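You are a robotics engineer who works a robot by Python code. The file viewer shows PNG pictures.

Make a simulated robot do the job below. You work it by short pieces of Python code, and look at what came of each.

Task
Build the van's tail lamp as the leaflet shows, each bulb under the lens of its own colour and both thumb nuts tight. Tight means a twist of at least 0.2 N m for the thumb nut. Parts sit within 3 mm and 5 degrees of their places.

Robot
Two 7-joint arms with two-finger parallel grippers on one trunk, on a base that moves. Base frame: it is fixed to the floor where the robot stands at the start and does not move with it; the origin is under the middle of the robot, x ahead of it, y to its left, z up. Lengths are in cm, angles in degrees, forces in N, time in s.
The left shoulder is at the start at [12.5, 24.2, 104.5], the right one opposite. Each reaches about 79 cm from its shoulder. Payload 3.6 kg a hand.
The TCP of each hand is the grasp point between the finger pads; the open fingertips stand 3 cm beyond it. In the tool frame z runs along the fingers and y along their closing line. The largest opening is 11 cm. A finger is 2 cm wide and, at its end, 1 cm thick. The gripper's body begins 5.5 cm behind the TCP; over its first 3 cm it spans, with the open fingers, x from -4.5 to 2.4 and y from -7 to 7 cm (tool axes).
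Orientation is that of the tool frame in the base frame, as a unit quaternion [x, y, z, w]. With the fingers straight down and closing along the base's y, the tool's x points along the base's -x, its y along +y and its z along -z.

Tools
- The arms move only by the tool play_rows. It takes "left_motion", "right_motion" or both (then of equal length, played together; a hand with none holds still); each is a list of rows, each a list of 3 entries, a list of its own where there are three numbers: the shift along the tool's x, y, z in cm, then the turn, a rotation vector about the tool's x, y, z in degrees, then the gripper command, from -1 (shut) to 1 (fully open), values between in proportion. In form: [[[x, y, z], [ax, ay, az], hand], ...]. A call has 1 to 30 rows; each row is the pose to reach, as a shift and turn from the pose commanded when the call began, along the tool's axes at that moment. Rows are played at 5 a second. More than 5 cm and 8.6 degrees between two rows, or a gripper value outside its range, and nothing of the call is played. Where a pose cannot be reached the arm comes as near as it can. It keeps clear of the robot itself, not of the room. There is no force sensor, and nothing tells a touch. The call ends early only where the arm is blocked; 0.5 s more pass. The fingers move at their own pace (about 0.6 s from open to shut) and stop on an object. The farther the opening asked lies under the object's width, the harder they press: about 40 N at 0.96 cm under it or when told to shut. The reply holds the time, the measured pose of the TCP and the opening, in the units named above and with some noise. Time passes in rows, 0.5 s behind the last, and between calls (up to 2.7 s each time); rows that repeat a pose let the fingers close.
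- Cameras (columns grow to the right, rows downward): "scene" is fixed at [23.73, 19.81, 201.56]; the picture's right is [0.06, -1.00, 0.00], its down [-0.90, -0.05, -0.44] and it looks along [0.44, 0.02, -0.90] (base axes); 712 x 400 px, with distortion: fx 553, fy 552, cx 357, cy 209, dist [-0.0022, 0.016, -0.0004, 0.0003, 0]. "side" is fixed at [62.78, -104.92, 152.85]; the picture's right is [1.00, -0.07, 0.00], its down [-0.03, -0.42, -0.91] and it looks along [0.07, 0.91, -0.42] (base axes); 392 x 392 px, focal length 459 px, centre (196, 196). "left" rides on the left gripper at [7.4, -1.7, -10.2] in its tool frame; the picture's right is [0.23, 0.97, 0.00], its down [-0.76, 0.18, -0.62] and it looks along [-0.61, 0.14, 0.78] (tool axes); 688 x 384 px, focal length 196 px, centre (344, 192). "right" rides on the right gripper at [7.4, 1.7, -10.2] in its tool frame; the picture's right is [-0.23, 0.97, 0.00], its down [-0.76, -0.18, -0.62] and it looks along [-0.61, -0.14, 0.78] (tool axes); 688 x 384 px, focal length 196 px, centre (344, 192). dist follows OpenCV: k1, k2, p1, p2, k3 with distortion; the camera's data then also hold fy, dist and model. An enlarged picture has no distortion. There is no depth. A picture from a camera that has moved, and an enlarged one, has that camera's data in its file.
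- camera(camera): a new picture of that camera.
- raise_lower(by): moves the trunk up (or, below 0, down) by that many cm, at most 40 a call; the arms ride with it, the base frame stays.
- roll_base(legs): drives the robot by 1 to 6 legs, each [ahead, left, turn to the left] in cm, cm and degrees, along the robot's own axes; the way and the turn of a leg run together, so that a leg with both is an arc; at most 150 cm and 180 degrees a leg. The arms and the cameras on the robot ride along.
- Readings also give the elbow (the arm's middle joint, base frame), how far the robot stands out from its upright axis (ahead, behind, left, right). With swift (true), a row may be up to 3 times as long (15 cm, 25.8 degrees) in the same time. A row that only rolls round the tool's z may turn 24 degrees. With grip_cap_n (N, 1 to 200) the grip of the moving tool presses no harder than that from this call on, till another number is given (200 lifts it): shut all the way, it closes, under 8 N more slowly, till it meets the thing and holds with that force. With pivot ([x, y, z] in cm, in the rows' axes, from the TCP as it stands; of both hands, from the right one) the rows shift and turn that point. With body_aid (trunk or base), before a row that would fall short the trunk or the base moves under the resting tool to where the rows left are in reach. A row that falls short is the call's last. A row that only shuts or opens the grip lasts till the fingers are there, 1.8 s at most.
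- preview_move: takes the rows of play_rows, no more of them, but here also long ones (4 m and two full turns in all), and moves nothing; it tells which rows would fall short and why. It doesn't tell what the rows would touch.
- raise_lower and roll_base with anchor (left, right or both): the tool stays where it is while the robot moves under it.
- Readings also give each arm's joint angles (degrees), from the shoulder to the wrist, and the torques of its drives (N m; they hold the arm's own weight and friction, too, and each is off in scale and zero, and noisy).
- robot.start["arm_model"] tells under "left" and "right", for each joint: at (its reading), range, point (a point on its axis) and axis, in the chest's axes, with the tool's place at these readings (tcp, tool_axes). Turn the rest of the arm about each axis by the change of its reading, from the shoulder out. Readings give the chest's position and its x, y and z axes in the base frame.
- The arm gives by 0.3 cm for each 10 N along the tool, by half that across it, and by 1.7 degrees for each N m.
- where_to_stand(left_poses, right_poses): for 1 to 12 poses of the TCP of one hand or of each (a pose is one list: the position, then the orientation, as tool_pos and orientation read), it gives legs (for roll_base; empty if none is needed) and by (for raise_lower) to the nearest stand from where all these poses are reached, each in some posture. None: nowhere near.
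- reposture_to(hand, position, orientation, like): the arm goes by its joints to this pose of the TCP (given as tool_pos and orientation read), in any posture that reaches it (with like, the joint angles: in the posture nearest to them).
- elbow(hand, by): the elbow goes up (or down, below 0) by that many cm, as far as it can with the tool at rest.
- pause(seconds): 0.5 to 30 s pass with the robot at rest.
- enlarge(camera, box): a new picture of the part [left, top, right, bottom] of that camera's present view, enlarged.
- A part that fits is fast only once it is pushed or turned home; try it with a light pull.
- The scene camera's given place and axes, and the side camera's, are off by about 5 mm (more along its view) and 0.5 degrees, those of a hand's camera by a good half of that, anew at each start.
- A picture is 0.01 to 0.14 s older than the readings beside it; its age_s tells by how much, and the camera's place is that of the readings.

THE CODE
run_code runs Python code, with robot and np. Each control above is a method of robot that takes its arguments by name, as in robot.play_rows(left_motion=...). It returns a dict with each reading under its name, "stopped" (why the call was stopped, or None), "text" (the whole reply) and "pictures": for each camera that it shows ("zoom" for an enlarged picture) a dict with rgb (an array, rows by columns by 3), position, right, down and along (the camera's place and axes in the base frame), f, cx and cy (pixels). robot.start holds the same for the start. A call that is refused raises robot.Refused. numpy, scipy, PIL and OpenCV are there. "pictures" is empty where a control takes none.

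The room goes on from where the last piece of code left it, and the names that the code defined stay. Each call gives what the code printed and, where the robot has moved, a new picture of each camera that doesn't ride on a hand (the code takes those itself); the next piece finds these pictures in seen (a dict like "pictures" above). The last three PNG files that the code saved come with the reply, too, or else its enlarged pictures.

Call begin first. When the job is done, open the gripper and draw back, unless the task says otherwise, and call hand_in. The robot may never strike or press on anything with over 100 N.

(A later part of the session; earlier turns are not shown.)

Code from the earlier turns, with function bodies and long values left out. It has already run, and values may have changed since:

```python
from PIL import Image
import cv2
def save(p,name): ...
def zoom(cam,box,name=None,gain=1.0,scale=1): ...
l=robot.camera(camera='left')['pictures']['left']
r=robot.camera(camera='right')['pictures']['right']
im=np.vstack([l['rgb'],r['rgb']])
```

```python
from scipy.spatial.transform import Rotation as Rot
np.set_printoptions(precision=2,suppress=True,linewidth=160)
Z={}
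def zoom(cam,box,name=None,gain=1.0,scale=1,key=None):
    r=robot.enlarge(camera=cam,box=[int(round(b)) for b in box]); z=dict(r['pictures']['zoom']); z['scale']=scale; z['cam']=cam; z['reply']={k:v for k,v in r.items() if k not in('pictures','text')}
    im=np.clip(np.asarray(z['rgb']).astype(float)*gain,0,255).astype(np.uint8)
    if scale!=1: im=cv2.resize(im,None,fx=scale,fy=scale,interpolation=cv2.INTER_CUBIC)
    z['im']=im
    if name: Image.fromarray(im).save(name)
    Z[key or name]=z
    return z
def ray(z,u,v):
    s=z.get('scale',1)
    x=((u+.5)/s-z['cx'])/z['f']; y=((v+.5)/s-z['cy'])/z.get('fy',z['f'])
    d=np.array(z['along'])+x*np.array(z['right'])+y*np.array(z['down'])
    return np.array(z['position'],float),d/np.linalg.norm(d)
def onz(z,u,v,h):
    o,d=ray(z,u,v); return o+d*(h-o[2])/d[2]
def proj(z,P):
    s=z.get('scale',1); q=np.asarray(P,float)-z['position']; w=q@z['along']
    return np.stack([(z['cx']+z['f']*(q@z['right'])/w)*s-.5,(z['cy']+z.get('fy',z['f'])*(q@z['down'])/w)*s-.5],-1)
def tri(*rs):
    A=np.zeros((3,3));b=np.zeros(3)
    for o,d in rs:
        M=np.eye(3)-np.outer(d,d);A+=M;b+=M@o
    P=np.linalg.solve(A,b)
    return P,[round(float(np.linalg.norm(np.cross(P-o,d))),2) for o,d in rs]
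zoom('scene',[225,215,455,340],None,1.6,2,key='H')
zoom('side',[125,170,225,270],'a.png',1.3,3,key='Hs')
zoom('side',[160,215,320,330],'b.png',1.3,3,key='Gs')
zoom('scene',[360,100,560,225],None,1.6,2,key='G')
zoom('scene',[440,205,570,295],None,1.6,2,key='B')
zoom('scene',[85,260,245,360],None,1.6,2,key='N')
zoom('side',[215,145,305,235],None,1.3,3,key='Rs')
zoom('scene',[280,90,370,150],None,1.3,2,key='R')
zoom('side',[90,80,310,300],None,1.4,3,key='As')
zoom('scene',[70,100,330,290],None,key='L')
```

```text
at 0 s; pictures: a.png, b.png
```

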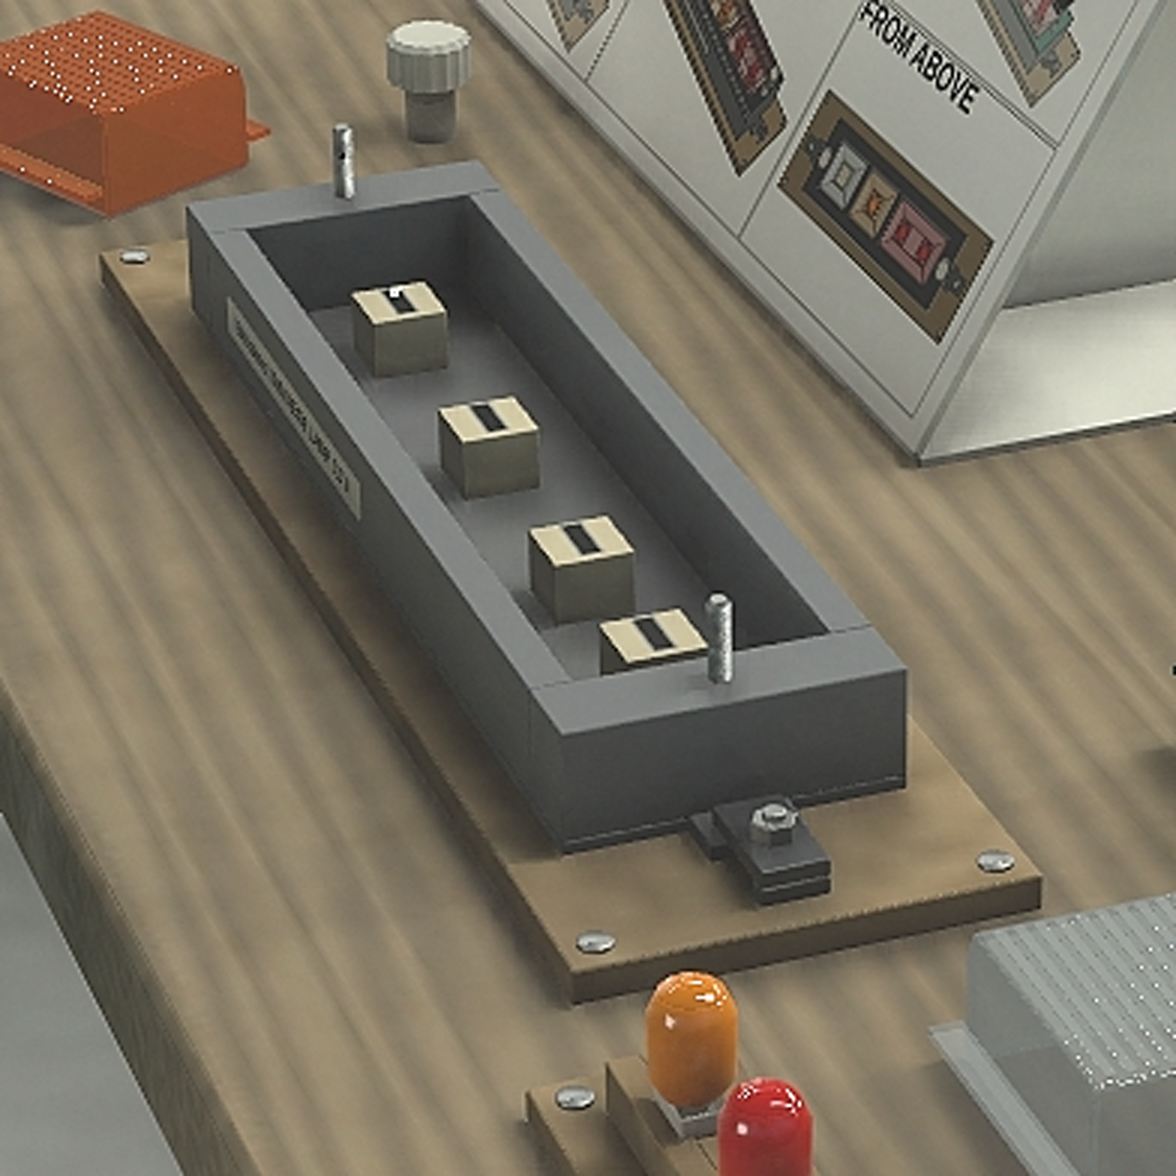

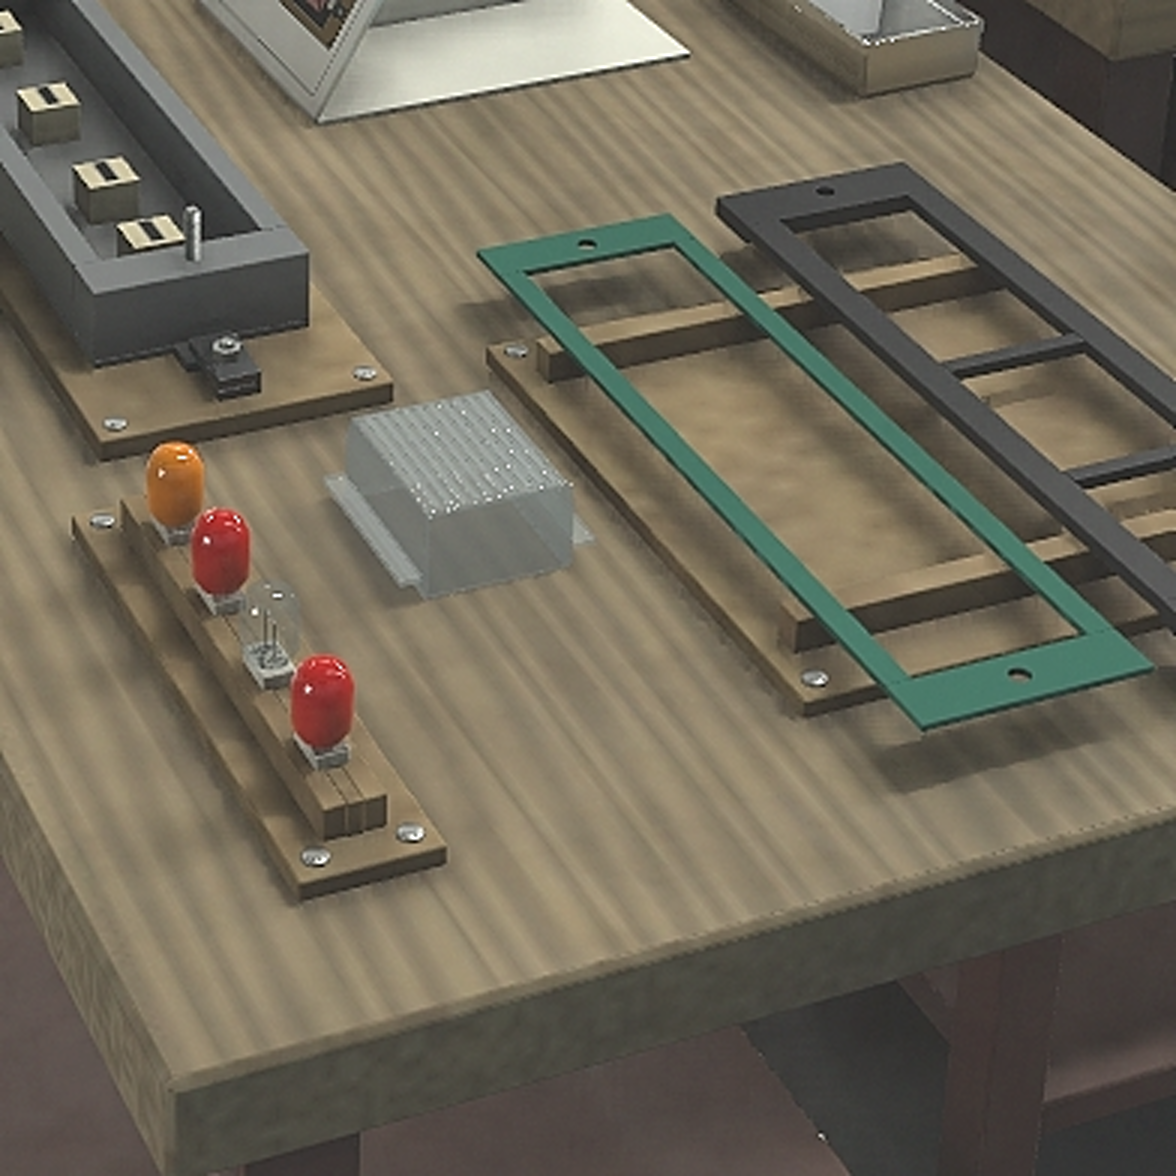

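```python
pairs={
'h_nl':('H',(247,612),'Hs',(188,208)),'h_fl':('H',(201,367),'Hs',(478,160)),
'h_nr':('H',(1220,371),'Hs',(562,735)),'h_fr':('H',(1146,141),'Hs',(907,669)),
'studL':('H',(247,458),'Hs',(343,127)),'studR':('H',(1156,238),'Hs',(718,598)),
's1':('H',(411,454),'Hs',(398,300)),'s2':('H',(644,396),'Hs',(488,418)),'s3':('H',(861,343),'Hs',(581,539)),'s4':('H',(1015,305),'Hs',(653,633)),
'sc_nr':('H',(1328,390),'Hs',(595,941)),'sc_fr':('H',(1240,133),'Hs',(995,860)),'sc_nl':('H',(143,686),'Hs',(134,256)),
'nut1':('N',(985,138),'Hs',(429,37)),'nut2':('N',(213,496),'As',(240,412)),
'g_nl':('G',(303,701),'Gs',(477,251)),'g_fl':('G',(238,497),'Gs',(669,213)),'g_nr':('G',(1185,496),'Gs',(922,727)),'g_fr':('G',(1096,303),'Gs',(1154,666)),
'g_hl':('G',(300,591),'Gs',(587,243)),'g_hr':('G',(1110,405),'Gs',(1019,674)),
'b_nl':('G',(223,443),'Gs',(717,198)),'b_fl':('G',(159,249),'Gs',(903,162)),'b_hl':('G',(220,338),'Gs',(825,190)),
'rk1':('B',(346,553),'Gs',(104,520)),'rk2':('B',(1151,480),'Gs',(316,856)),'rk3':('B',(1100,365),'Gs',(410,831)),
'gs1':('G',(448,706),'Gs',(516,350)),'gs2':('G',(1045,566),'Gs',(815,678)),
'r_nr':('R',(733,573),'Rs',(818,703)),'r_fr':('R',(648,302),'Rs',(1031,658)),
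'lf_tr':('R',(336,271),'As',(838,254)),'lf_tl':('L',(104,124),'As',(567,103)),'lf_bl':('L',(224,373),'As',(386,465)),'lf_br':('L',(611,277),'As',(607,688)),
}
T0={}
for k,(a,pa,b,pb) in pairs.items():
    P,e=tri(ray(Z[a],*pa),ray(Z[b],*pb)); T0[k]=P; print(k,P,e)
```

```text
h_nl [54.37 40.65 89.3 ] [0.17, 0.17]
h_fl [62.88 43.34 89.4 ] [0.18, 0.18]
h_nr [64.51  8.13 89.51] [0.06, 0.06]
h_fr [73.02 10.79 89.52] [0.05, 0.05]
studL [58.98 40.9  91.62] [0.17, 0.17]
studR [68.41 10.58 91.77] [0.05, 0.05]
s1 [60.48 35.9  88.31] [0.16, 0.16]
s2 [62.97 28.02 88.32] [0.11, 0.11]
s3 [65.3  20.57 88.35] [0.08, 0.08]
s4 [66.98 15.23 88.38] [0.06, 0.06]
sc_nr [65.14  3.97 86.31] [0.02, 0.02]
sc_fr [74.9   7.08 86.26] [0.01, 0.01]
sc_nl [52.47 44.45 86.12] [0.17, 0.17]
nut1 [61.46 55.88 88.36] [0.17, 0.17]
nut2 [50.64 74.24 88.39] [0.22, 0.22]
g_nl [80.15 14.05 87.57] [0.0, 0.0]
g_fl [88.46 16.67 87.59] [0.0, 0.0]
g_nr [ 90.24 -18.49  87.7 ] [0.14, 0.14]
g_fr [ 98.6  -15.82  87.7 ] [0.11, 0.11]
g_hl [84.64 14.27 87.62] [0.02, 0.02]
g_hr [ 94.05 -15.99  87.74] [0.11, 0.11]
b_nl [90.58 17.32 87.87] [0.01, 0.01]
b_fl [99.1  20.08 87.83] [0.02, 0.02]
b_hl [95.16 17.59 87.92] [0.0, 0.0]
rk1 [65.93 -1.54 86.26] [1.46, 1.46]
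rk2 [ 70.53 -21.69  86.24] [0.03, 0.03]
rk3 [ 73.57 -20.71  86.26] [0.06, 0.06]
gs1 [81.    8.66 86.05] [0.01, 0.01]
gs2 [ 87.94 -13.55  86.12] [0.06, 0.06]
r_nr [100.16  31.52  87.86] [0.03, 0.03]
r_fr [106.21  33.62  87.93] [0.02, 0.02]
lf_tr [ 89.38  35.49 111.44] [0.05, 0.05]
lf_tl [ 75.97  75.6  111.45] [0.17, 0.17]
lf_bl [61.65 70.71 85.05] [0.28, 0.28]
lf_br [74.97 30.64 85.31] [0.35, 0.35]
at 0 s; pictures: none, as the robot has not moved
```

```python
TH=np.radians(17.3); O=np.array([63.7,25.73,0])
A=np.array([np.cos(TH),np.sin(TH),0]);B=np.array([-np.sin(TH),np.cos(TH),0]);UP=np.array([0,0,1.])
RT=np.stack([A,B,UP],1)
def tt(P): return (np.asarray(P,float)-O)@RT
def W(a,b=None,z=None):
    p=np.asarray(a,float) if b is None else np.array([a,b,z],float)
    return O+p@RT.T
for k,P in T0.items(): print(k,tt(P))
S=dict(robot.start['pictures']['scene']); SD=dict(robot.start['pictures']['side'])
for p in [(594,285),(498,77),(92,398),(85,200),(200,373),(330,113)]: print('table',p,tt(onz(S,*p,85.2)))
for p in [(6,470),(1176,700)]: print(tt(onz(Z['As'],*p,85.2)))
print('refl',[tt(onz(Z['Rs'],*p,87.9)) for p in [(283,318),(472,288),(510,472),(695,442),(660,585),(860,548)]])
print('red',[tt(onz(Z['Rs'],*p,88.2)) for p in [(408,234),(270,255),(235,123)]])
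print('stand',[tt(onz(Z['Rs'],*p,85.4)) for p in [(507,715),(327,600)]])
for h in [90,95,100]:
  print(h,[tt(onz(S,*p,h)) for p in [(324,90),(38,148),(305,0)]], [tt(onz(SD,*p,h)) for p in [(316,191),(240,143)]])
print('robot',tt([0,0,0]))
zoom('side',[220,60,392,260],'a.png',1.3,3)
```

```text
h_nl [-4.47 17.02 89.3 ]
h_fl [ 4.45 17.06 89.4 ]
h_nr [ -4.46 -17.04  89.51]
h_fr [  4.46 -17.03  89.52]
studL [ 0.01 15.89 91.62]
studR [ -0.01 -15.86  91.77]
s1 [-0.05 10.67 88.31]
s2 [-0.01  2.4  88.32]
s3 [-0.   -5.4  88.35]
s4 [  0.01 -11.    88.38]
sc_nr [ -5.1  -21.2   86.31]
sc_fr [  5.15 -21.14  86.26]
sc_nl [-5.15 21.22 86.12]
nut1 [ 6.82 29.46 88.36]
nut2 [ 1.95 50.2  88.39]
g_nl [ 12.23 -16.04  87.57]
g_fl [ 20.95 -16.01  87.59]
g_nr [ 12.19 -50.11  87.7 ]
g_fr [ 20.97 -50.05  87.7 ]
g_hl [ 16.58 -17.17  87.62]
g_hr [ 16.57 -48.86  87.74]
b_nl [ 23.16 -16.03  87.87]
b_fl [ 32.11 -15.93  87.83]
b_hl [ 27.62 -17.13  87.92]
rk1 [ -5.98 -26.7   86.26]
rk2 [ -7.58 -47.3   86.24]
rk3 [ -4.39 -47.27  86.26]
gs1 [ 11.44 -21.44  86.05]
gs2 [ 11.46 -44.71  86.12]
r_nr [36.54 -5.31 87.86]
r_fr [42.94 -5.11 87.93]
lf_tr [ 27.42   1.68 111.44]
lf_tl [ 26.54  43.96 111.45]
lf_bl [11.42 43.55 85.05]
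lf_br [12.22  1.34 85.31]
table (594, 285) [-15.1  -53.82  85.2 ]
table (498, 77) [ 44.57 -53.85  85.2 ]
table (92, 398) [-12.41  54.04  85.2 ]
table (85, 200) [33.69 53.92 85.2 ]
table (200, 373) [-12.81  32.42  85.2 ]
table (330, 113) [44.07 -7.9  85.2 ]
[-15.51  52.95  85.2 ]
[ 44.64 -12.6   85.2 ]
refl [array([35.59, 23.78, 87.9 ]), array([41.94, 23.92, 87.9 ]), array([36.3 , 10.92, 87.9 ]), array([42.17, 10.94, 87.9 ]), array([36.35,  2.59, 87.9 ]), array([42.6 ,  2.77, 87.9 ])]
red [array([41.88, 28.01, 88.2 ]), array([37.18, 27.93, 88.2 ]), array([41.35, 39.04, 88.2 ])]
stand [array([31.35,  1.53, 85.4 ]), array([30.26,  9.94, 85.4 ])]
90 [array([47.87, -7.43, 90.  ]), array([47.64, 62.33, 90.  ]), array([79.54, -9.14, 90.  ])] [array([49.04, -8.98, 90.  ]), array([48.27, 46.09, 90.  ])]
95 [array([43.93, -6.82, 95.  ]), array([43.71, 59.82, 95.  ]), array([74.18, -8.45, 95.  ])] [array([ 41.98, -18.17,  95.  ]), array([41.27, 32.53, 95.  ])]
100 [array([ 40. ,  -6.2, 100. ]), array([ 39.79,  57.31, 100.  ]), array([ 68.83,  -7.77, 100.  ])] [array([ 34.92, -27.35, 100.  ]), array([ 34.27,  18.96, 100.  ])]
robot [-68.47  -5.62   0.  ]
at 0 s; pictures: a.png
```

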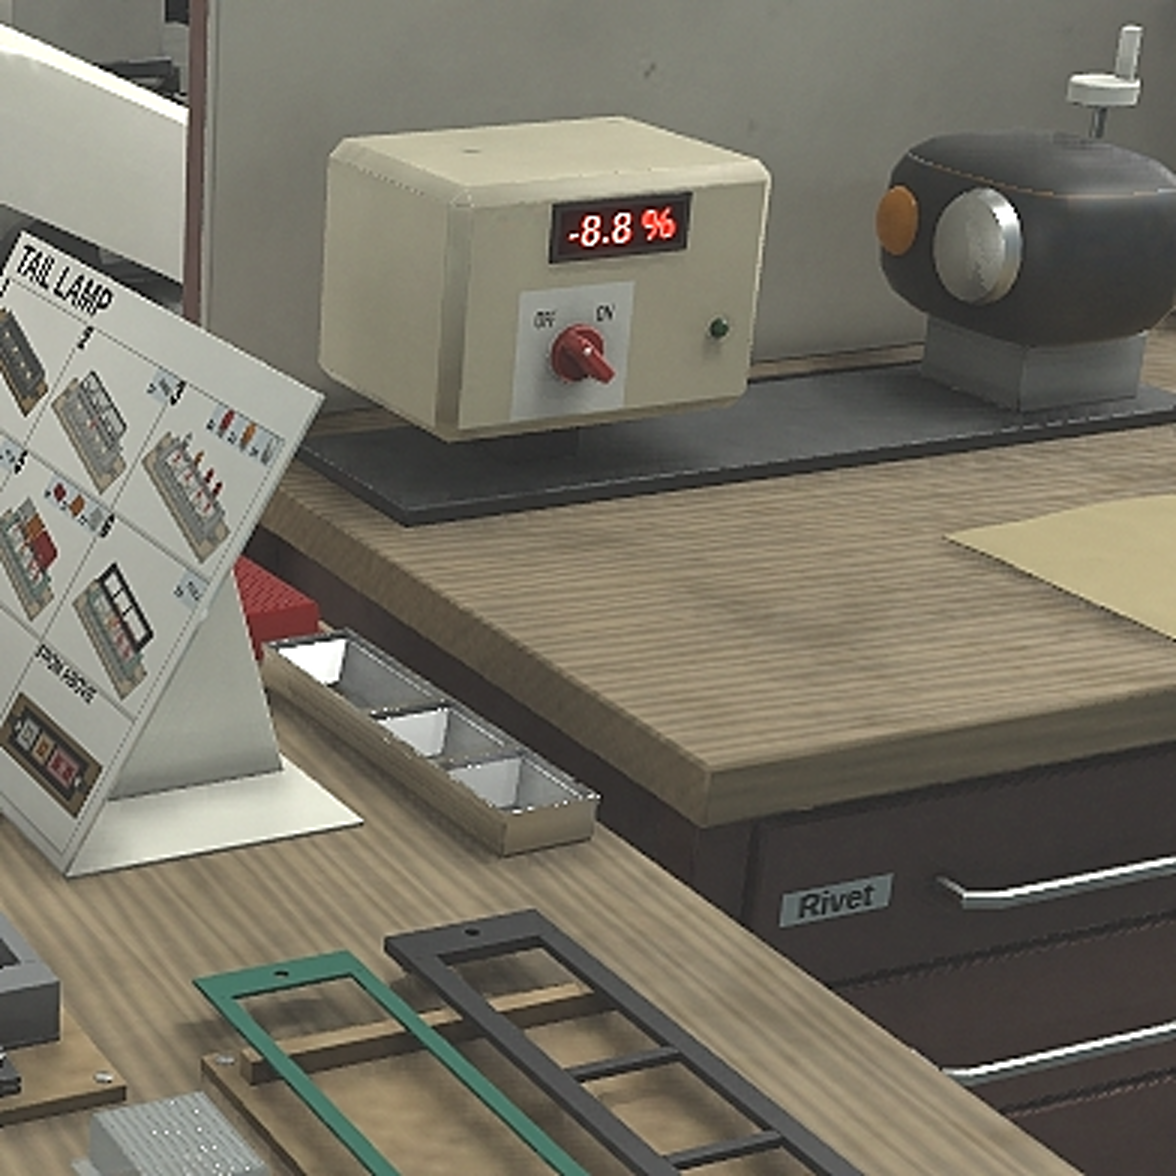

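```python
import time
def Rz(d): return Rot.from_euler('z',d,degrees=True).as_matrix()
def Ry(d): return Rot.from_euler('y',d,degrees=True).as_matrix()
def Rx(d): return Rot.from_euler('x',d,degrees=True).as_matrix()
D0=np.diag([-1.,1,-1])
def RD(psi,tilt=0,roll=0):
    # world rotation: fingers down, yaw psi in table frame; tilt>0 leans the fingers away from the camera side (forward)
    return RT@Rz(psi)@D0@Ry(-tilt)@Rx(roll)
def Q(R): return Rot.from_matrix(R).as_quat().tolist()
def P7(p,R): return list(map(float,p))+Q(R)
last=robot.start
def upd(r):
    global last
    if 'left_tool_pos' in r: last=r
    return r
def pose(h,r=None):
    r=r or last
    return np.array(r[h+'_tool_pos'],float),Rot.from_quat(r[h+'_orientation']).as_matrix()
print(RD(0,30)[:,2]@RT)
r=robot.camera(camera='left'); print(r.keys()); print(r['text'])
print(robot.start['left_tool_pos'],robot.start['left_orientation'])
for nm,p in [('refl',W(39.3,9.3,89.5)),('red',W(39.3,33.5,89.5)),('house',W(0,0,92)),('bezel',W(27.6,-33,90))]:
  for psi in (90,-90):
    for h in ('left','right'):
        r=robot.where_to_stand(**{h+'_poses':[P7(p,RD(psi))]}); print(nm,psi,h,r['text'])
```

```text
[ 0.5  -0.   -0.87]
dict_keys(['stopped', 'text', 'taken', 'pictures'])
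taken
[28.52, 19.92, 118.85] [-0.001, 1.0, -0.002, -0.001]
refl 90 left legs: [[22.5, 22.5, 0.0], [0.0, 0.0, -30.0]]
by: 0.0
refl 90 right legs: [[52.5, 105.0, 0.0]]
by: 0.0
refl -90 left legs: [[22.5, 22.5, 0.0], [0.0, 0.0, -30.0]]
by: 0.0
refl -90 right legs: [[52.5, 105.0, 0.0]]
by: 0.0
red 90 left legs: [[15.0, 45.0, 0.0], [0.0, 0.0, -30.0]]
by: 0.0
red 90 right legs: [[37.5, 105.0, 0.0]]
by: 0.0
red -90 left legs: [[15.0, 45.0, 0.0], [0.0, 0.0, -30.0]]
by: 0.0
red -90 right legs: [[37.5, 105.0, 0.0]]
by: 0.0
house 90 left legs: [[7.5, 0.0, 0.0]]
by: 0.0
house 90 right legs: [[15.0, 22.5, 0.0]]
by: 0.0
house -90 left legs: [[7.5, 0.0, 0.0]]
by: 0.0
house -90 right legs: [[15.0, 22.5, 0.0]]
by: 0.0
bezel 90 left legs: [[30.0, -7.5, 0.0], [0.0, 0.0, -30.0]]
by: 0.0
bezel 90 right legs: [[30.0, 0.0, 0.0], [0.0, 0.0, 30.0]]
by: 0.0
bezel -90 left legs: [[30.0, -7.5, 0.0], [0.0, 0.0, -30.0]]
by: 0.0
bezel -90 right legs: [[30.0, 0.0, 0.0], [0.0, 0.0, 30.0]]
by: 0.0
at 0 s; pictures: scene, side
```

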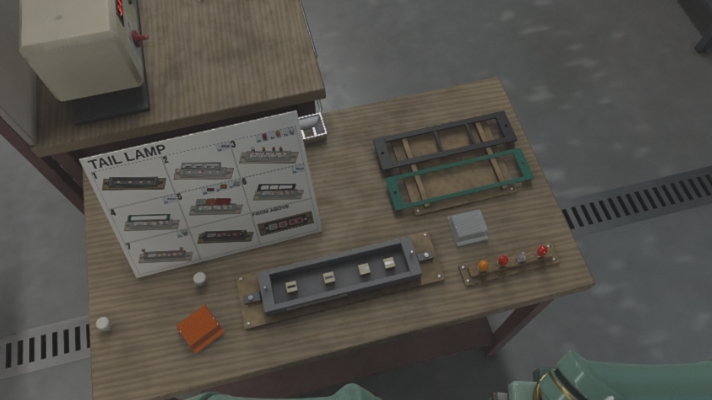

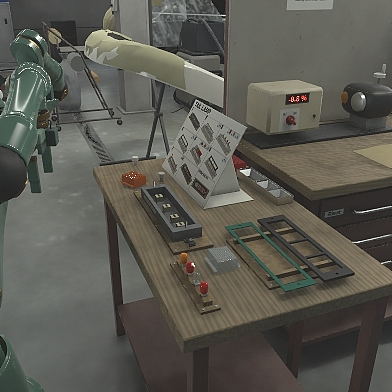

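```python
AM=robot.start['arm_model']
def fk_chest(h,q):
    m=AM[h]; R=np.eye(3); t=np.zeros(3); pts=[]
    for i in range(7):
        p=np.array(m['point'][i]); ax=np.array(m['axis'][i]); ax=ax/np.linalg.norm(ax)
        pts.append(R@p+t)
        Ri=Rot.from_rotvec(ax*np.radians(q[i]-m['at'][i])).as_matrix()
        t=R@(p-Ri@p)+t; R=R@Ri
    return R@np.array(m['tcp'])+t, R@np.array(m['tool_axes']).T, np.array(pts)
def chest(r=None):
    r=r or last
    return np.array(r['chest position']),np.array(r['chest axes']).T
def fk(h,q=None,r=None):
    r=r or last
    q=r[h+'_joint angles'] if q is None else q
    c,C=chest(r); p,R,pts=fk_chest(h,q)
    return c+C@p,C@R,c+pts@C.T
print(fk('left'))
CMD={}; GR={'left':1.0,'right':1.0}
def yaw_of(R):
    M=RT.T@R@D0; return np.degrees(np.arctan2(-M[0,1],M[1,1]))
def st(h=None):
    for k in ([h] if h else ['left','right']):
        p,R=pose(k); print(k,'T',tt(p),'yaw %.1f'%yaw_of(R),'z',R[:,2]@RT,'w',last[k+'_gripper_width'],'q',last[k+'_joint angles'],'elb',tt(last[k+'_elbow']))
    if not h:
        x,y,hd=last['robot x, y, heading']; print('base T',tt([x,y,0])[:2],'hd %.1f'%(hd-17.3),'chest',tt(last['chest position']),'travel',last['trunk travel left (down, up)'],'out',last['stands out'],'t',last['clock'])
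def interp(p0,R0,p1,R1,v=3.0,w=7.0,ease=True):
    rv=Rot.from_matrix(R0.T@R1).as_rotvec(); n=max(1,int(np.ceil(max(np.linalg.norm(p1-p0)/v,np.degrees(np.linalg.norm(rv))/w)-1e-6)))
    return [(p0+(p1-p0)*s,R0@Rot.from_rotvec(rv*s).as_matrix()) for s in np.arange(1,n+1)/n]
def rows_of(p0,R0,seq,g):
    gs=g if hasattr(g,'__len__') else [g]*len(seq)
    return [[(R0.T@(p-p0)).tolist(),Rot.from_matrix(R0.T@R).as_rotvec(degrees=True).tolist(),float(gi)] for (p,R),gi in zip(seq,gs)]
def cmd(h):
    if h not in CMD: CMD[h]=pose(h)
    return CMD[h]
def play(h,seq,g=None,**kw):
    g=GR[h] if g is None else g
    gs=list(g) if hasattr(g,'__len__') else [g]*len(seq)
    for i in range(0,len(seq),30):
        p0,R0=cmd(h); s=seq[i:i+30]
        r=upd(robot.play_rows(**{h+'_motion':rows_of(p0,R0,s,gs[i:i+30])},**kw)); GR[h]=gs[i:i+30][-1]
        if r['stopped']:
            print('STOPPED',r['stopped']); CMD.pop(h,None); return False
        CMD[h]=s[-1]
    return True
def move(h,pts,g=None,v=3.0,w=7.0,sync=False,**kw):
    # pts: list of (table pos or None, R or None)
    if sync: CMD.pop(h,None)
    p,R=cmd(h); seq=[]
    for pt,Rn in pts:
        p1=p if pt is None else W(pt); R1=R if Rn is None else Rn
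        seq+=interp(p,R,p1,R1,v,w); p,R=p1,R1
    ok=play(h,seq,g,**kw)
    pm,Rm=pose(h); e=np.linalg.norm(pm-p)
    if e>0.3: print('off by',tt(pm)-tt(p))
    return ok
def prev(h,pts,v=4.5,w=8):
    p0,R0=cmd(h); seq=[];p,R=p0,R0
    for pt,Rn in pts:
        p=p if pt is None else W(pt); R=R if Rn is None else Rn; seq.append((p,R))
    r=robot.preview_move(**{h+'_motion':rows_of(p0,R0,seq,GR[h])}); print(r['text']); return r
def grip(h,g,n=1,**kw): return play(h,[cmd(h)]*n,g,**kw)
def gw(cm): return cm/5.5-1
def cam(c,name=None,scale=2,gain=1.0,key=None):
    z=dict(robot.camera(camera=c)['pictures'][c]); z['scale']=scale; z['cam']=c
    im=np.clip(z['rgb']*float(gain),0,255).astype(np.uint8); z['im']=cv2.resize(im,None,fx=scale,fy=scale,interpolation=cv2.INTER_CUBIC)
    if name: Image.fromarray(z['im']).save(name)
    Z[key or name]=z; return z
def trunk(by,**kw):
    r=upd(robot.raise_lower(by=float(by),**kw)); CMD.clear()
    if r['stopped']: print('STOPPED',r['stopped'])
st()
trunk(20); st(); print(last['chest axes'])
cam('left','a.png');cam('right','b.png')
```

```text
(array([ 28.42,  19.99, 118.83]), array([[-1., -0., -0.],
       [-0.,  1., -0.],
       [ 0., -0., -1.]]), array([[ 12.46,  17.38, 104.48],
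       [ 12.46,  24.18, 104.48],
       [ 16.76,  30.93, 109.34],
       [ 27.39,  44.76, 122.79],
       [ 28.72,  37.59, 129.15],
       [ 28.46,  20.04, 137.83],
       [ 28.45,  20.03, 132.32]]))
left T [-35.32   4.91 118.85] yaw -17.2 z [-0. -0. -1.] w 11.0 q [155.6, 46.1, -70.4, 115.0, -97.5, 157.1, -156.9] elb [-29.01  28.72 122.99]
right T [-37.36 -21.26 114.62] yaw -17.3 z [ 0.  0. -1.] w 11.0 q [147.6, 22.0, -75.2, 106.2, -91.8, 131.2, -132.4] elb [-44.96 -47.97 124.59]
base T [-68.33  -5.75] hd -17.1 chest [-58.33  -8.76 105.04] travel [-16.4, 59.9] out [42.1, 27.0, 51.8, 39.5] t 0.0
left T [-35.31   4.85 138.75] yaw -17.2 z [-0.   -0.01 -1.  ] w 11.0 q [150.7, 44.7, -90.0, 106.7, -98.1, 147.6, -166.7] elb [-36.72  30.84 144.14]
right T [-37.35 -21.19 134.49] yaw -17.3 z [ 0. -0. -1.] w 11.0 q [139.3, 21.1, -88.4, 95.6, -92.5, 127.4, -145.6] elb [-52.3  -44.92 145.67]
base T [-68.32  -5.75] hd -17.1 chest [-65.12  -6.72 124.96] travel [-36.4, 39.9] out [40.1, 27.0, 50.4, 38.5] t 3.0
[[0.9952, 0.0, -0.0979], [0.0, 1.0, -0.0001], [0.0979, 0.0001, 0.9952]]
at 3 s; pictures: scene, side, a.png, b.png
```

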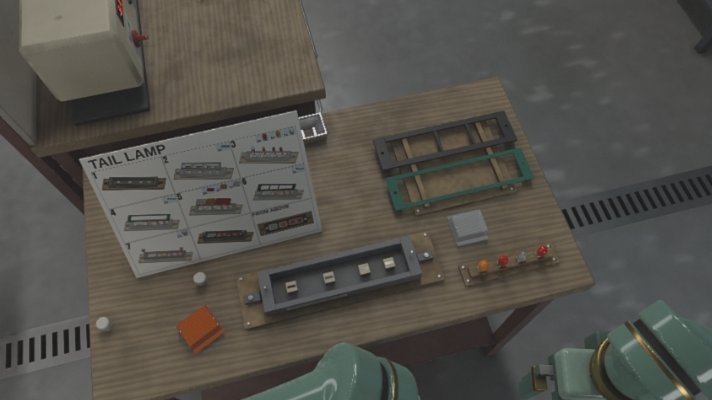

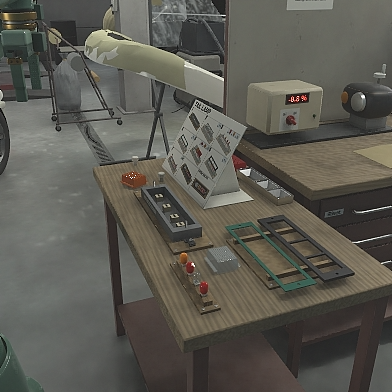

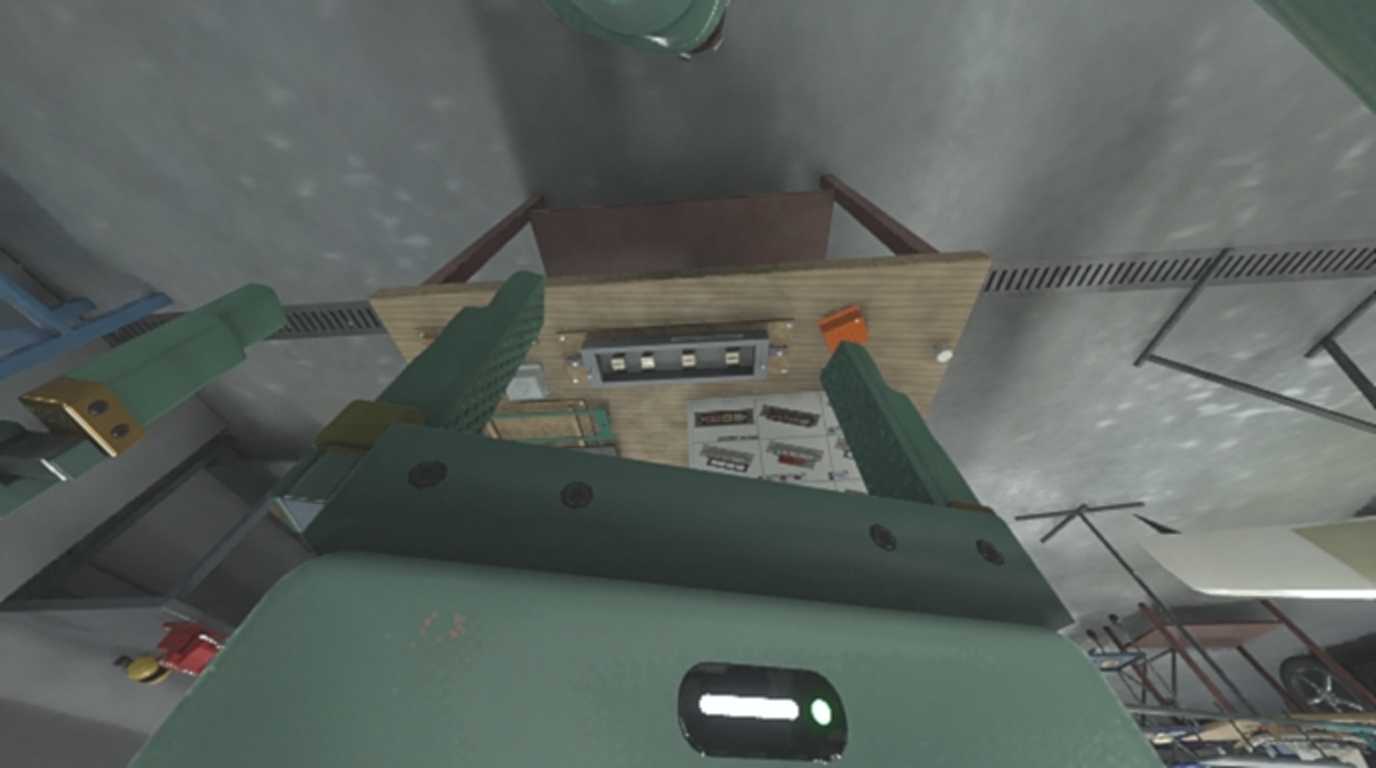

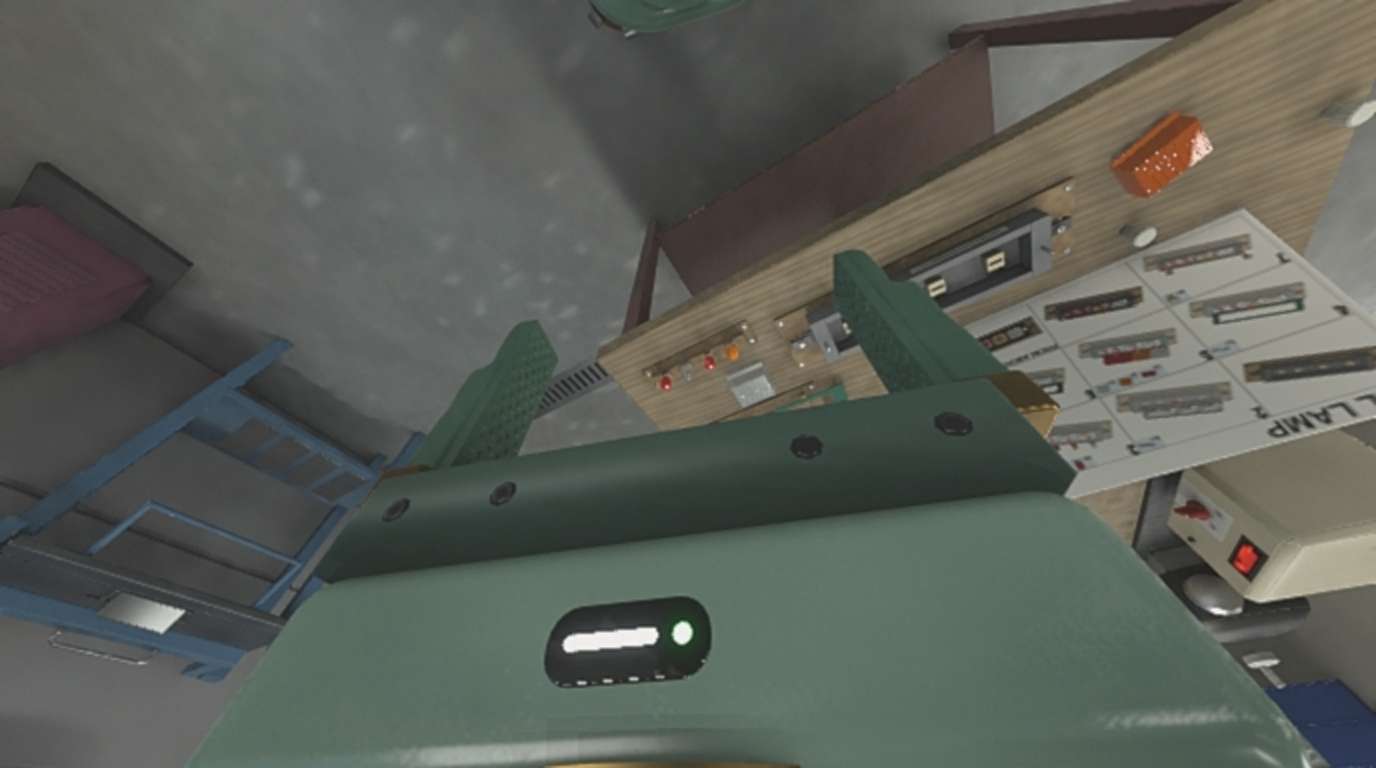

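```python
def ortho(z,ar,br,h,res):
    a=np.arange(ar[1],ar[0],-res); b=np.arange(br[1],br[0],-res)
    Bg,Ag=np.meshgrid(b,a); P=W(np.stack([Ag,Bg,np.full_like(Ag,h,dtype=float)],-1).astype(float))
    zz=dict(z); zz['scale']=1; uv=proj(zz,P).astype(np.float32)
    bad=((P-z['position'])@z['along'])<=0; uv[bad]=-10
    return cv2.remap(np.asarray(z['rgb']),uv[...,0],uv[...,1],cv2.INTER_CUBIC)
def grid(im,ar,br,res,step,col=(255,255,0),lab=True):
    im=im.copy(); ov=im.copy()
    for a in np.arange(np.ceil(ar[0]/step)*step,ar[1],step):
        y=int(round((ar[1]-a)/res)); cv2.line(ov,(0,y),(im.shape[1],y),col,1)
    for b in np.arange(np.ceil(br[0]/step)*step,br[1],step):
        x=int(round((br[1]-b)/res)); cv2.line(ov,(x,0),(x,im.shape[0]),col,1)
    im=cv2.addWeighted(im,.7,ov,.3,0)
    for a in np.arange(np.ceil(ar[0]/step)*step,ar[1],step): cv2.putText(im,'%g'%round(a,2),(2,int((ar[1]-a)/res)-2),0,.4,col,1)
    for b in np.arange(np.ceil(br[0]/step)*step,br[1],step): cv2.putText(im,'%g'%round(b,2),(int((br[1]-b)/res)+2,12),0,.4,col,1)
    return im
ar=(-120,200);br=(-220,240)
ims=[grid(ortho(z,ar,br,0,.7),ar,br,.7,50) for z in (Z['a.png'],Z['b.png'],seen['scene'],seen['side'])]
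Image.fromarray(np.vstack([np.hstack(ims[:2]),np.hstack(ims[2:])])).save('m.png')
```

```text
at 3 s; pictures: m.png
```

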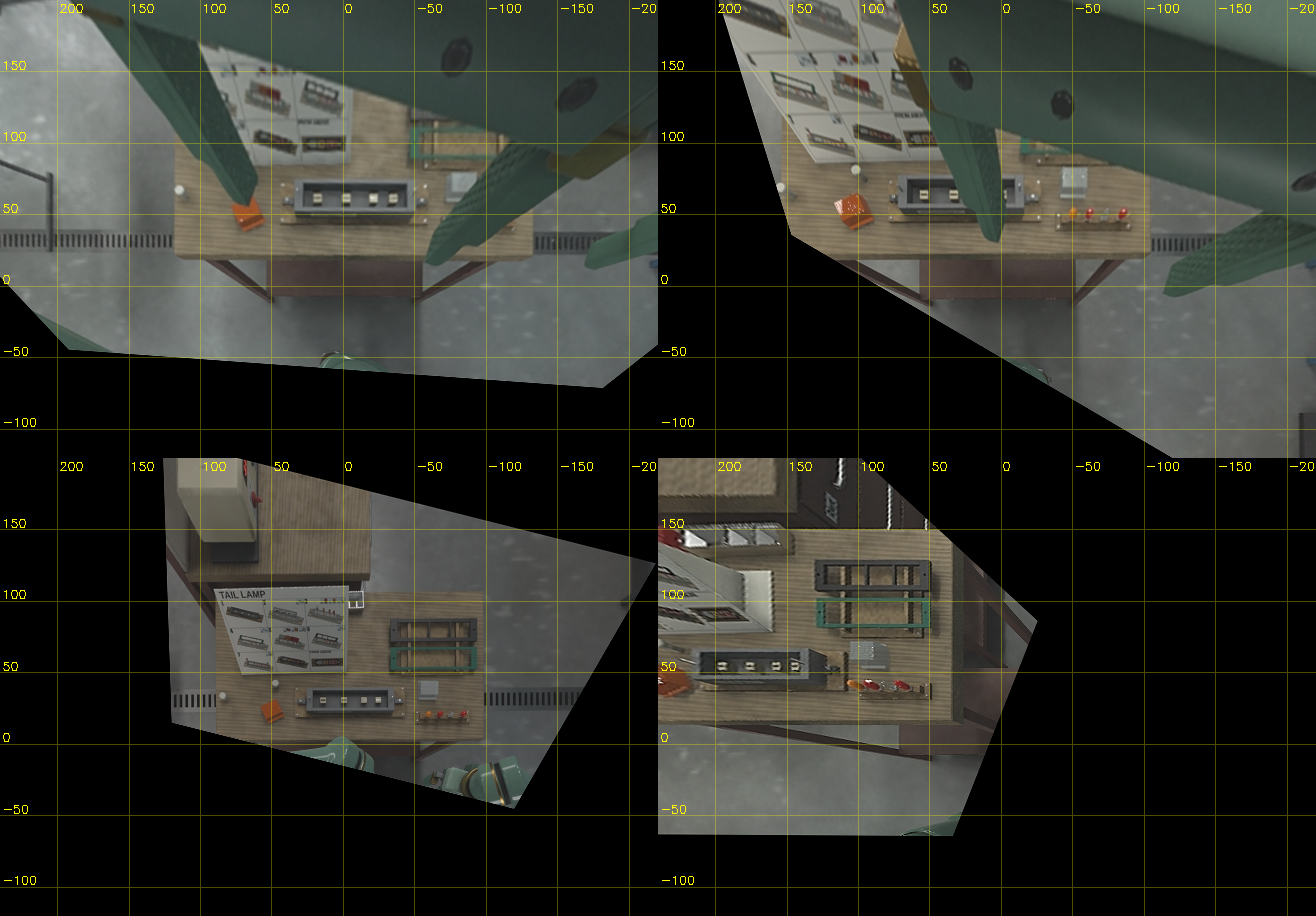

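```python
zoom('scene',[0,0,200,170],'a.png',1.5,2,key='X')
zoom('side',[220,60,392,260],None,1.3,3,key='Xs')
```

```text
at 3 s; pictures: a.png
```

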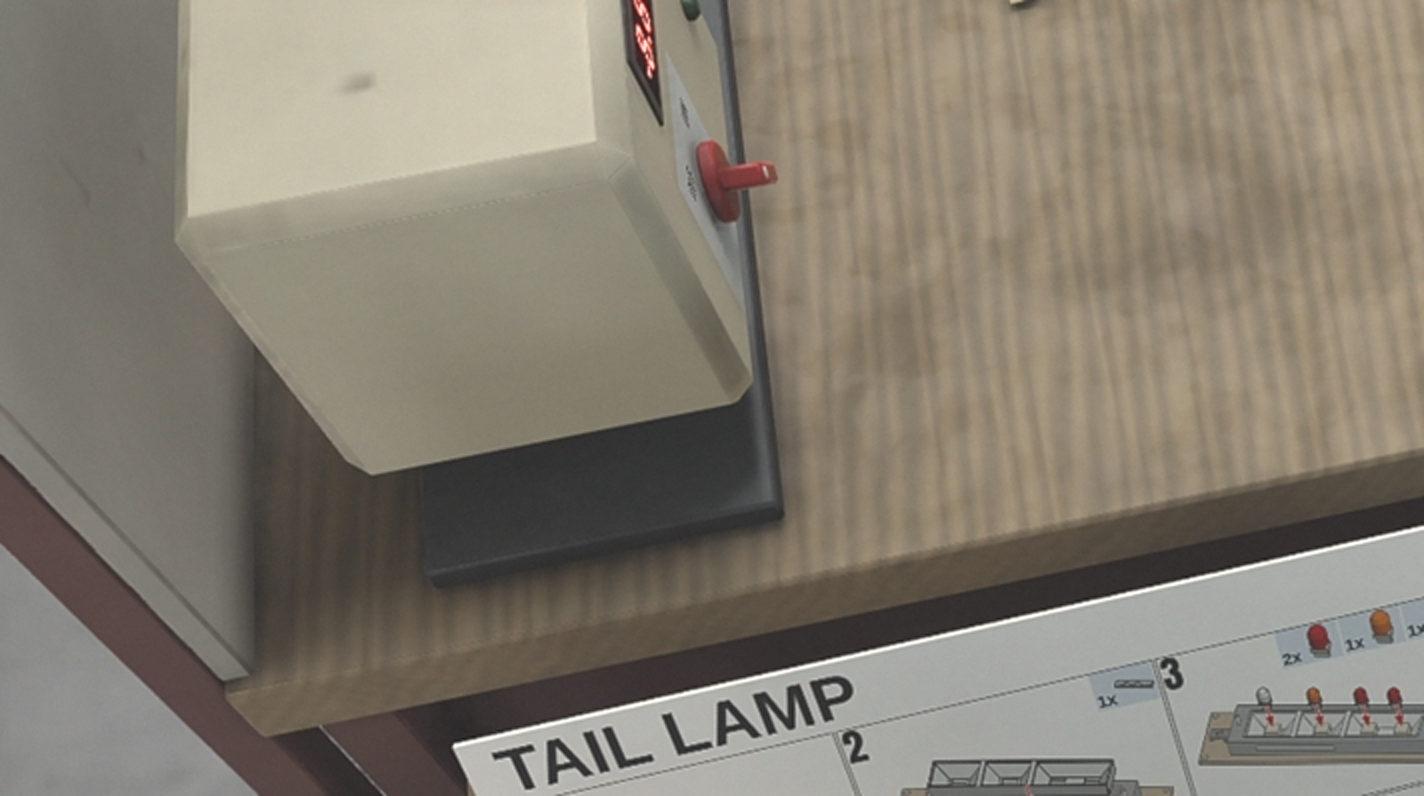

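```python
for a,b in [((597,143),(470,186)),((770,172),(610,375)),((782,510),(408,515)),((740,400),(440,440)),((190,217),(345,140))]:
    P,e=tri(ray(Z['X'],*a),ray(Z['Xs'],*b)); print(tt(P),e)
print(tt(tri(ray(S,324,90),ray(Z['Xs'],707,770))[0]))
def baseT():
    x,y,hd=last['robot x, y, heading']; p=tt([x,y,0]); return p[0],p[1],hd-17.3
def drive(pts,**kw):
    # pts: list of (a,b,heading in table frame); straight legs then turns kept separate
    a,b,h=baseT(); legs=[]
    for (a1,b1,h1) in pts:
        d=Rz(-h)[:2,:2]@np.array([a1-a,b1-b]); dh=(h1-h+180)%360-180
        if np.linalg.norm(d)>0.3: legs.append([float(d[0]),float(d[1]),0.])
        if abs(dh)>0.5: legs.append([0.,0.,float(dh)])
        a,b,h=a1,b1,h1
    r=upd(robot.roll_base(legs=legs,**kw)); CMD.clear()
    if r['stopped']: print('STOPPED',r['stopped'])
    print('base',np.round(baseT(),1))
drive([(-68,-5,0),(-50,-5,0)]); st()
```

```text
[ 55.91  35.84 113.72] [0.24, 0.24]
[ 65.81  31.7  100.64] [0.16, 0.16]
[52.44 35.47 90.77] [0.28, 0.28]
[55.   35.58 96.18] [0.06, 0.06]
[ 55.8   53.64 113.66] [0.14, 0.14]
[48.33 -7.52 89.6 ]
base [-50.3  -4.3  -0.2]
left T [-21.74  14.77 138.79] yaw -0.3 z [-0. -0. -1.] w 11.0 q [150.7, 44.8, -89.9, 106.8, -98.1, 147.7, -166.7] elb [-30.58  38.84 144.99]
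right T [-16.11 -10.88 134.64] yaw -0.3 z [ 0.  0. -1.] w 11.0 q [139.3, 21.1, -88.4, 95.5, -92.4, 127.5, -145.8] elb [-23.46 -37.68 145.96]
base T [-50.29  -4.3 ] hd -0.2 chest [-46.93  -5.04 124.87] travel [-36.3, 40.0] out [40.0, 32.0, 50.4, 38.5] t 7.0
at 7 s; pictures: scene, side
```

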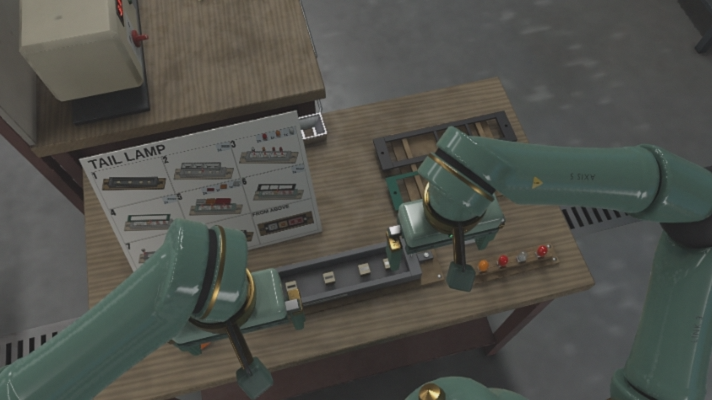

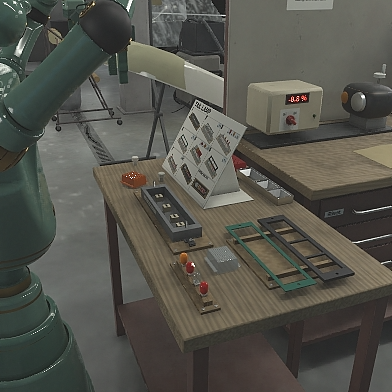

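```python
trunk(-8)
move('right',[((-22,-32,120),RD(0))])
prev('left',[((-3,10,115),RD(0)),((-3,10,101),None)])
move('left',[((-3,10,115),RD(0)),((-3,10,101),None)]); st()
cam('left','a.png')
```

```text
every row is in reach
off by [ 0.12  0.04 -0.32]
left T [ -2.88  10.04 100.68] yaw -0.2 z [-0. -0. -1.] w 11.0 q [108.9, 37.7, -96.9, 106.3, -116.0, 105.1, -145.0] elb [-16.21  35.59 121.03]
right T [-21.81 -32.1  119.8 ] yaw -0.3 z [ 0.  0. -1.] w 11.0 q [146.6, 66.5, -91.3, 130.7, -99.4, 138.1, -161.5] elb [-32.72 -56.65 128.25]
base T [-50.31  -4.29] hd -0.2 chest [-44.57  -5.01 117.25] travel [-28.3, 48.0] out [53.2, 32.0, 47.4, 57.9] t 14.6
at 15 s; pictures: scene, side, a.png
```

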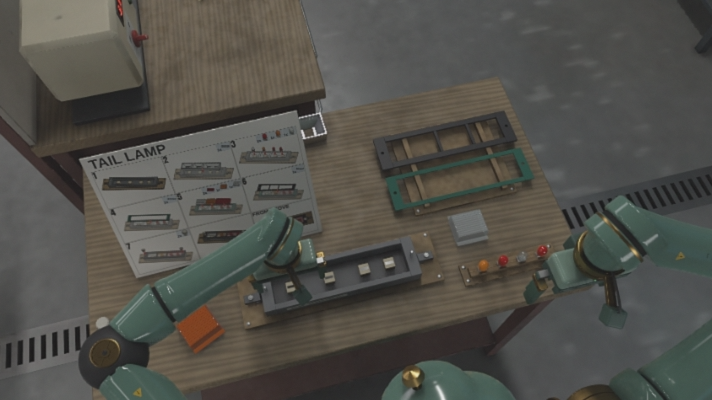

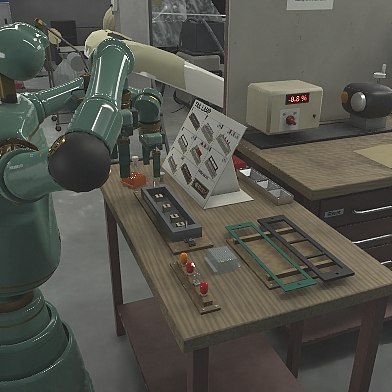

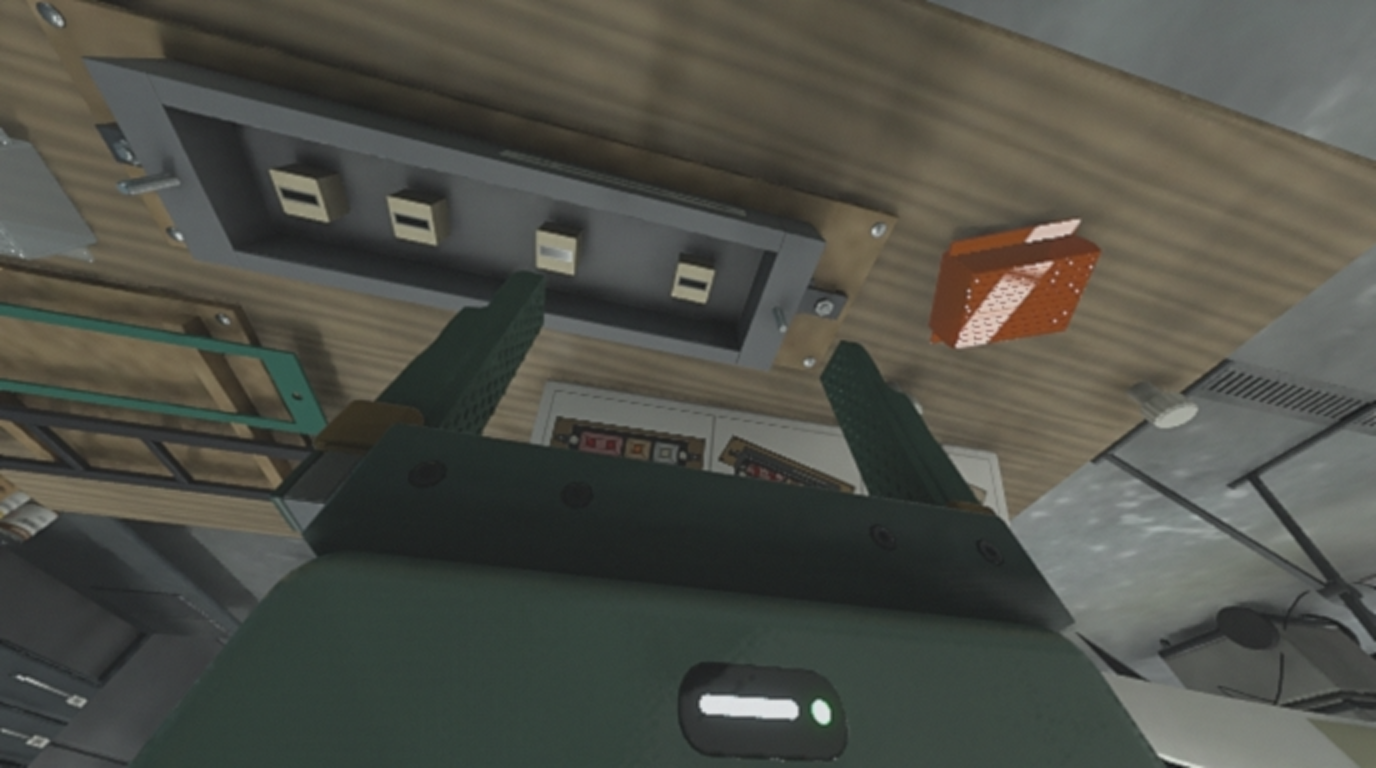

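```python
for i in range(5):
    r=upd(robot.pause(seconds=0.5)); p,R=pose('left'); c=robot.camera(camera='left')['pictures']['left']
    print(tt(p),r['left_orientation'],tt(c['position']),c['along'].tolist(),r['left_joint torques'],r['robot x, y, heading'],r['left_gripper_width'])
z=zoom('left',[30,10,450,200],'a.png',1.4,2); print(z['rgb'].shape,z['f'],z['reply'])
```

```text
[ -2.88  10.04 100.71] [-0.148, 0.989, -0.001, 0.0] [-10.06   8.41 111.02] [0.5397, 0.3098, -0.7828] [10.53, -0.28, 4.88, -1.23, 0.0, -0.03, 0.0] [16.94, 6.67, 17.1] 11.0
[ -2.87  10.05 100.71] [-0.148, 0.989, -0.001, 0.0] [-10.05   8.41 111.02] [0.5397, 0.3098, -0.7828] [10.06, -0.62, 4.91, -1.18, -0.02, -0.04, 0.06] [16.94, 6.67, 17.1] 11.0
[ -2.87  10.05 100.71] [-0.148, 0.989, -0.001, 0.0] [-10.05   8.41 111.02] [0.5397, 0.3098, -0.7828] [10.05, -0.74, 4.97, -1.26, 0.01, 0.0, 0.02] [16.94, 6.67, 17.1] 11.0
[ -2.87  10.04 100.71] [-0.148, 0.989, -0.001, 0.0] [-10.05   8.41 111.02] [0.5397, 0.3098, -0.7828] [9.99, -0.31, 4.75, -1.14, -0.03, -0.09, 0.02] [16.94, 6.67, 17.1] 11.0
[ -2.87  10.05 100.71] [-0.148, 0.989, -0.001, 0.0] [-10.05   8.41 111.02] [0.5397, 0.3098, -0.7828] [10.26, -0.4, 4.97, -1.14, -0.01, -0.02, 0.01] [16.94, 6.67, 17.1] 11.0
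(384, 688, 3) 321.8 {'stopped': None, '1.64 times; it has an f, cx and cy of its own': ''}
at 17 s; pictures: scene, side, a.png
```

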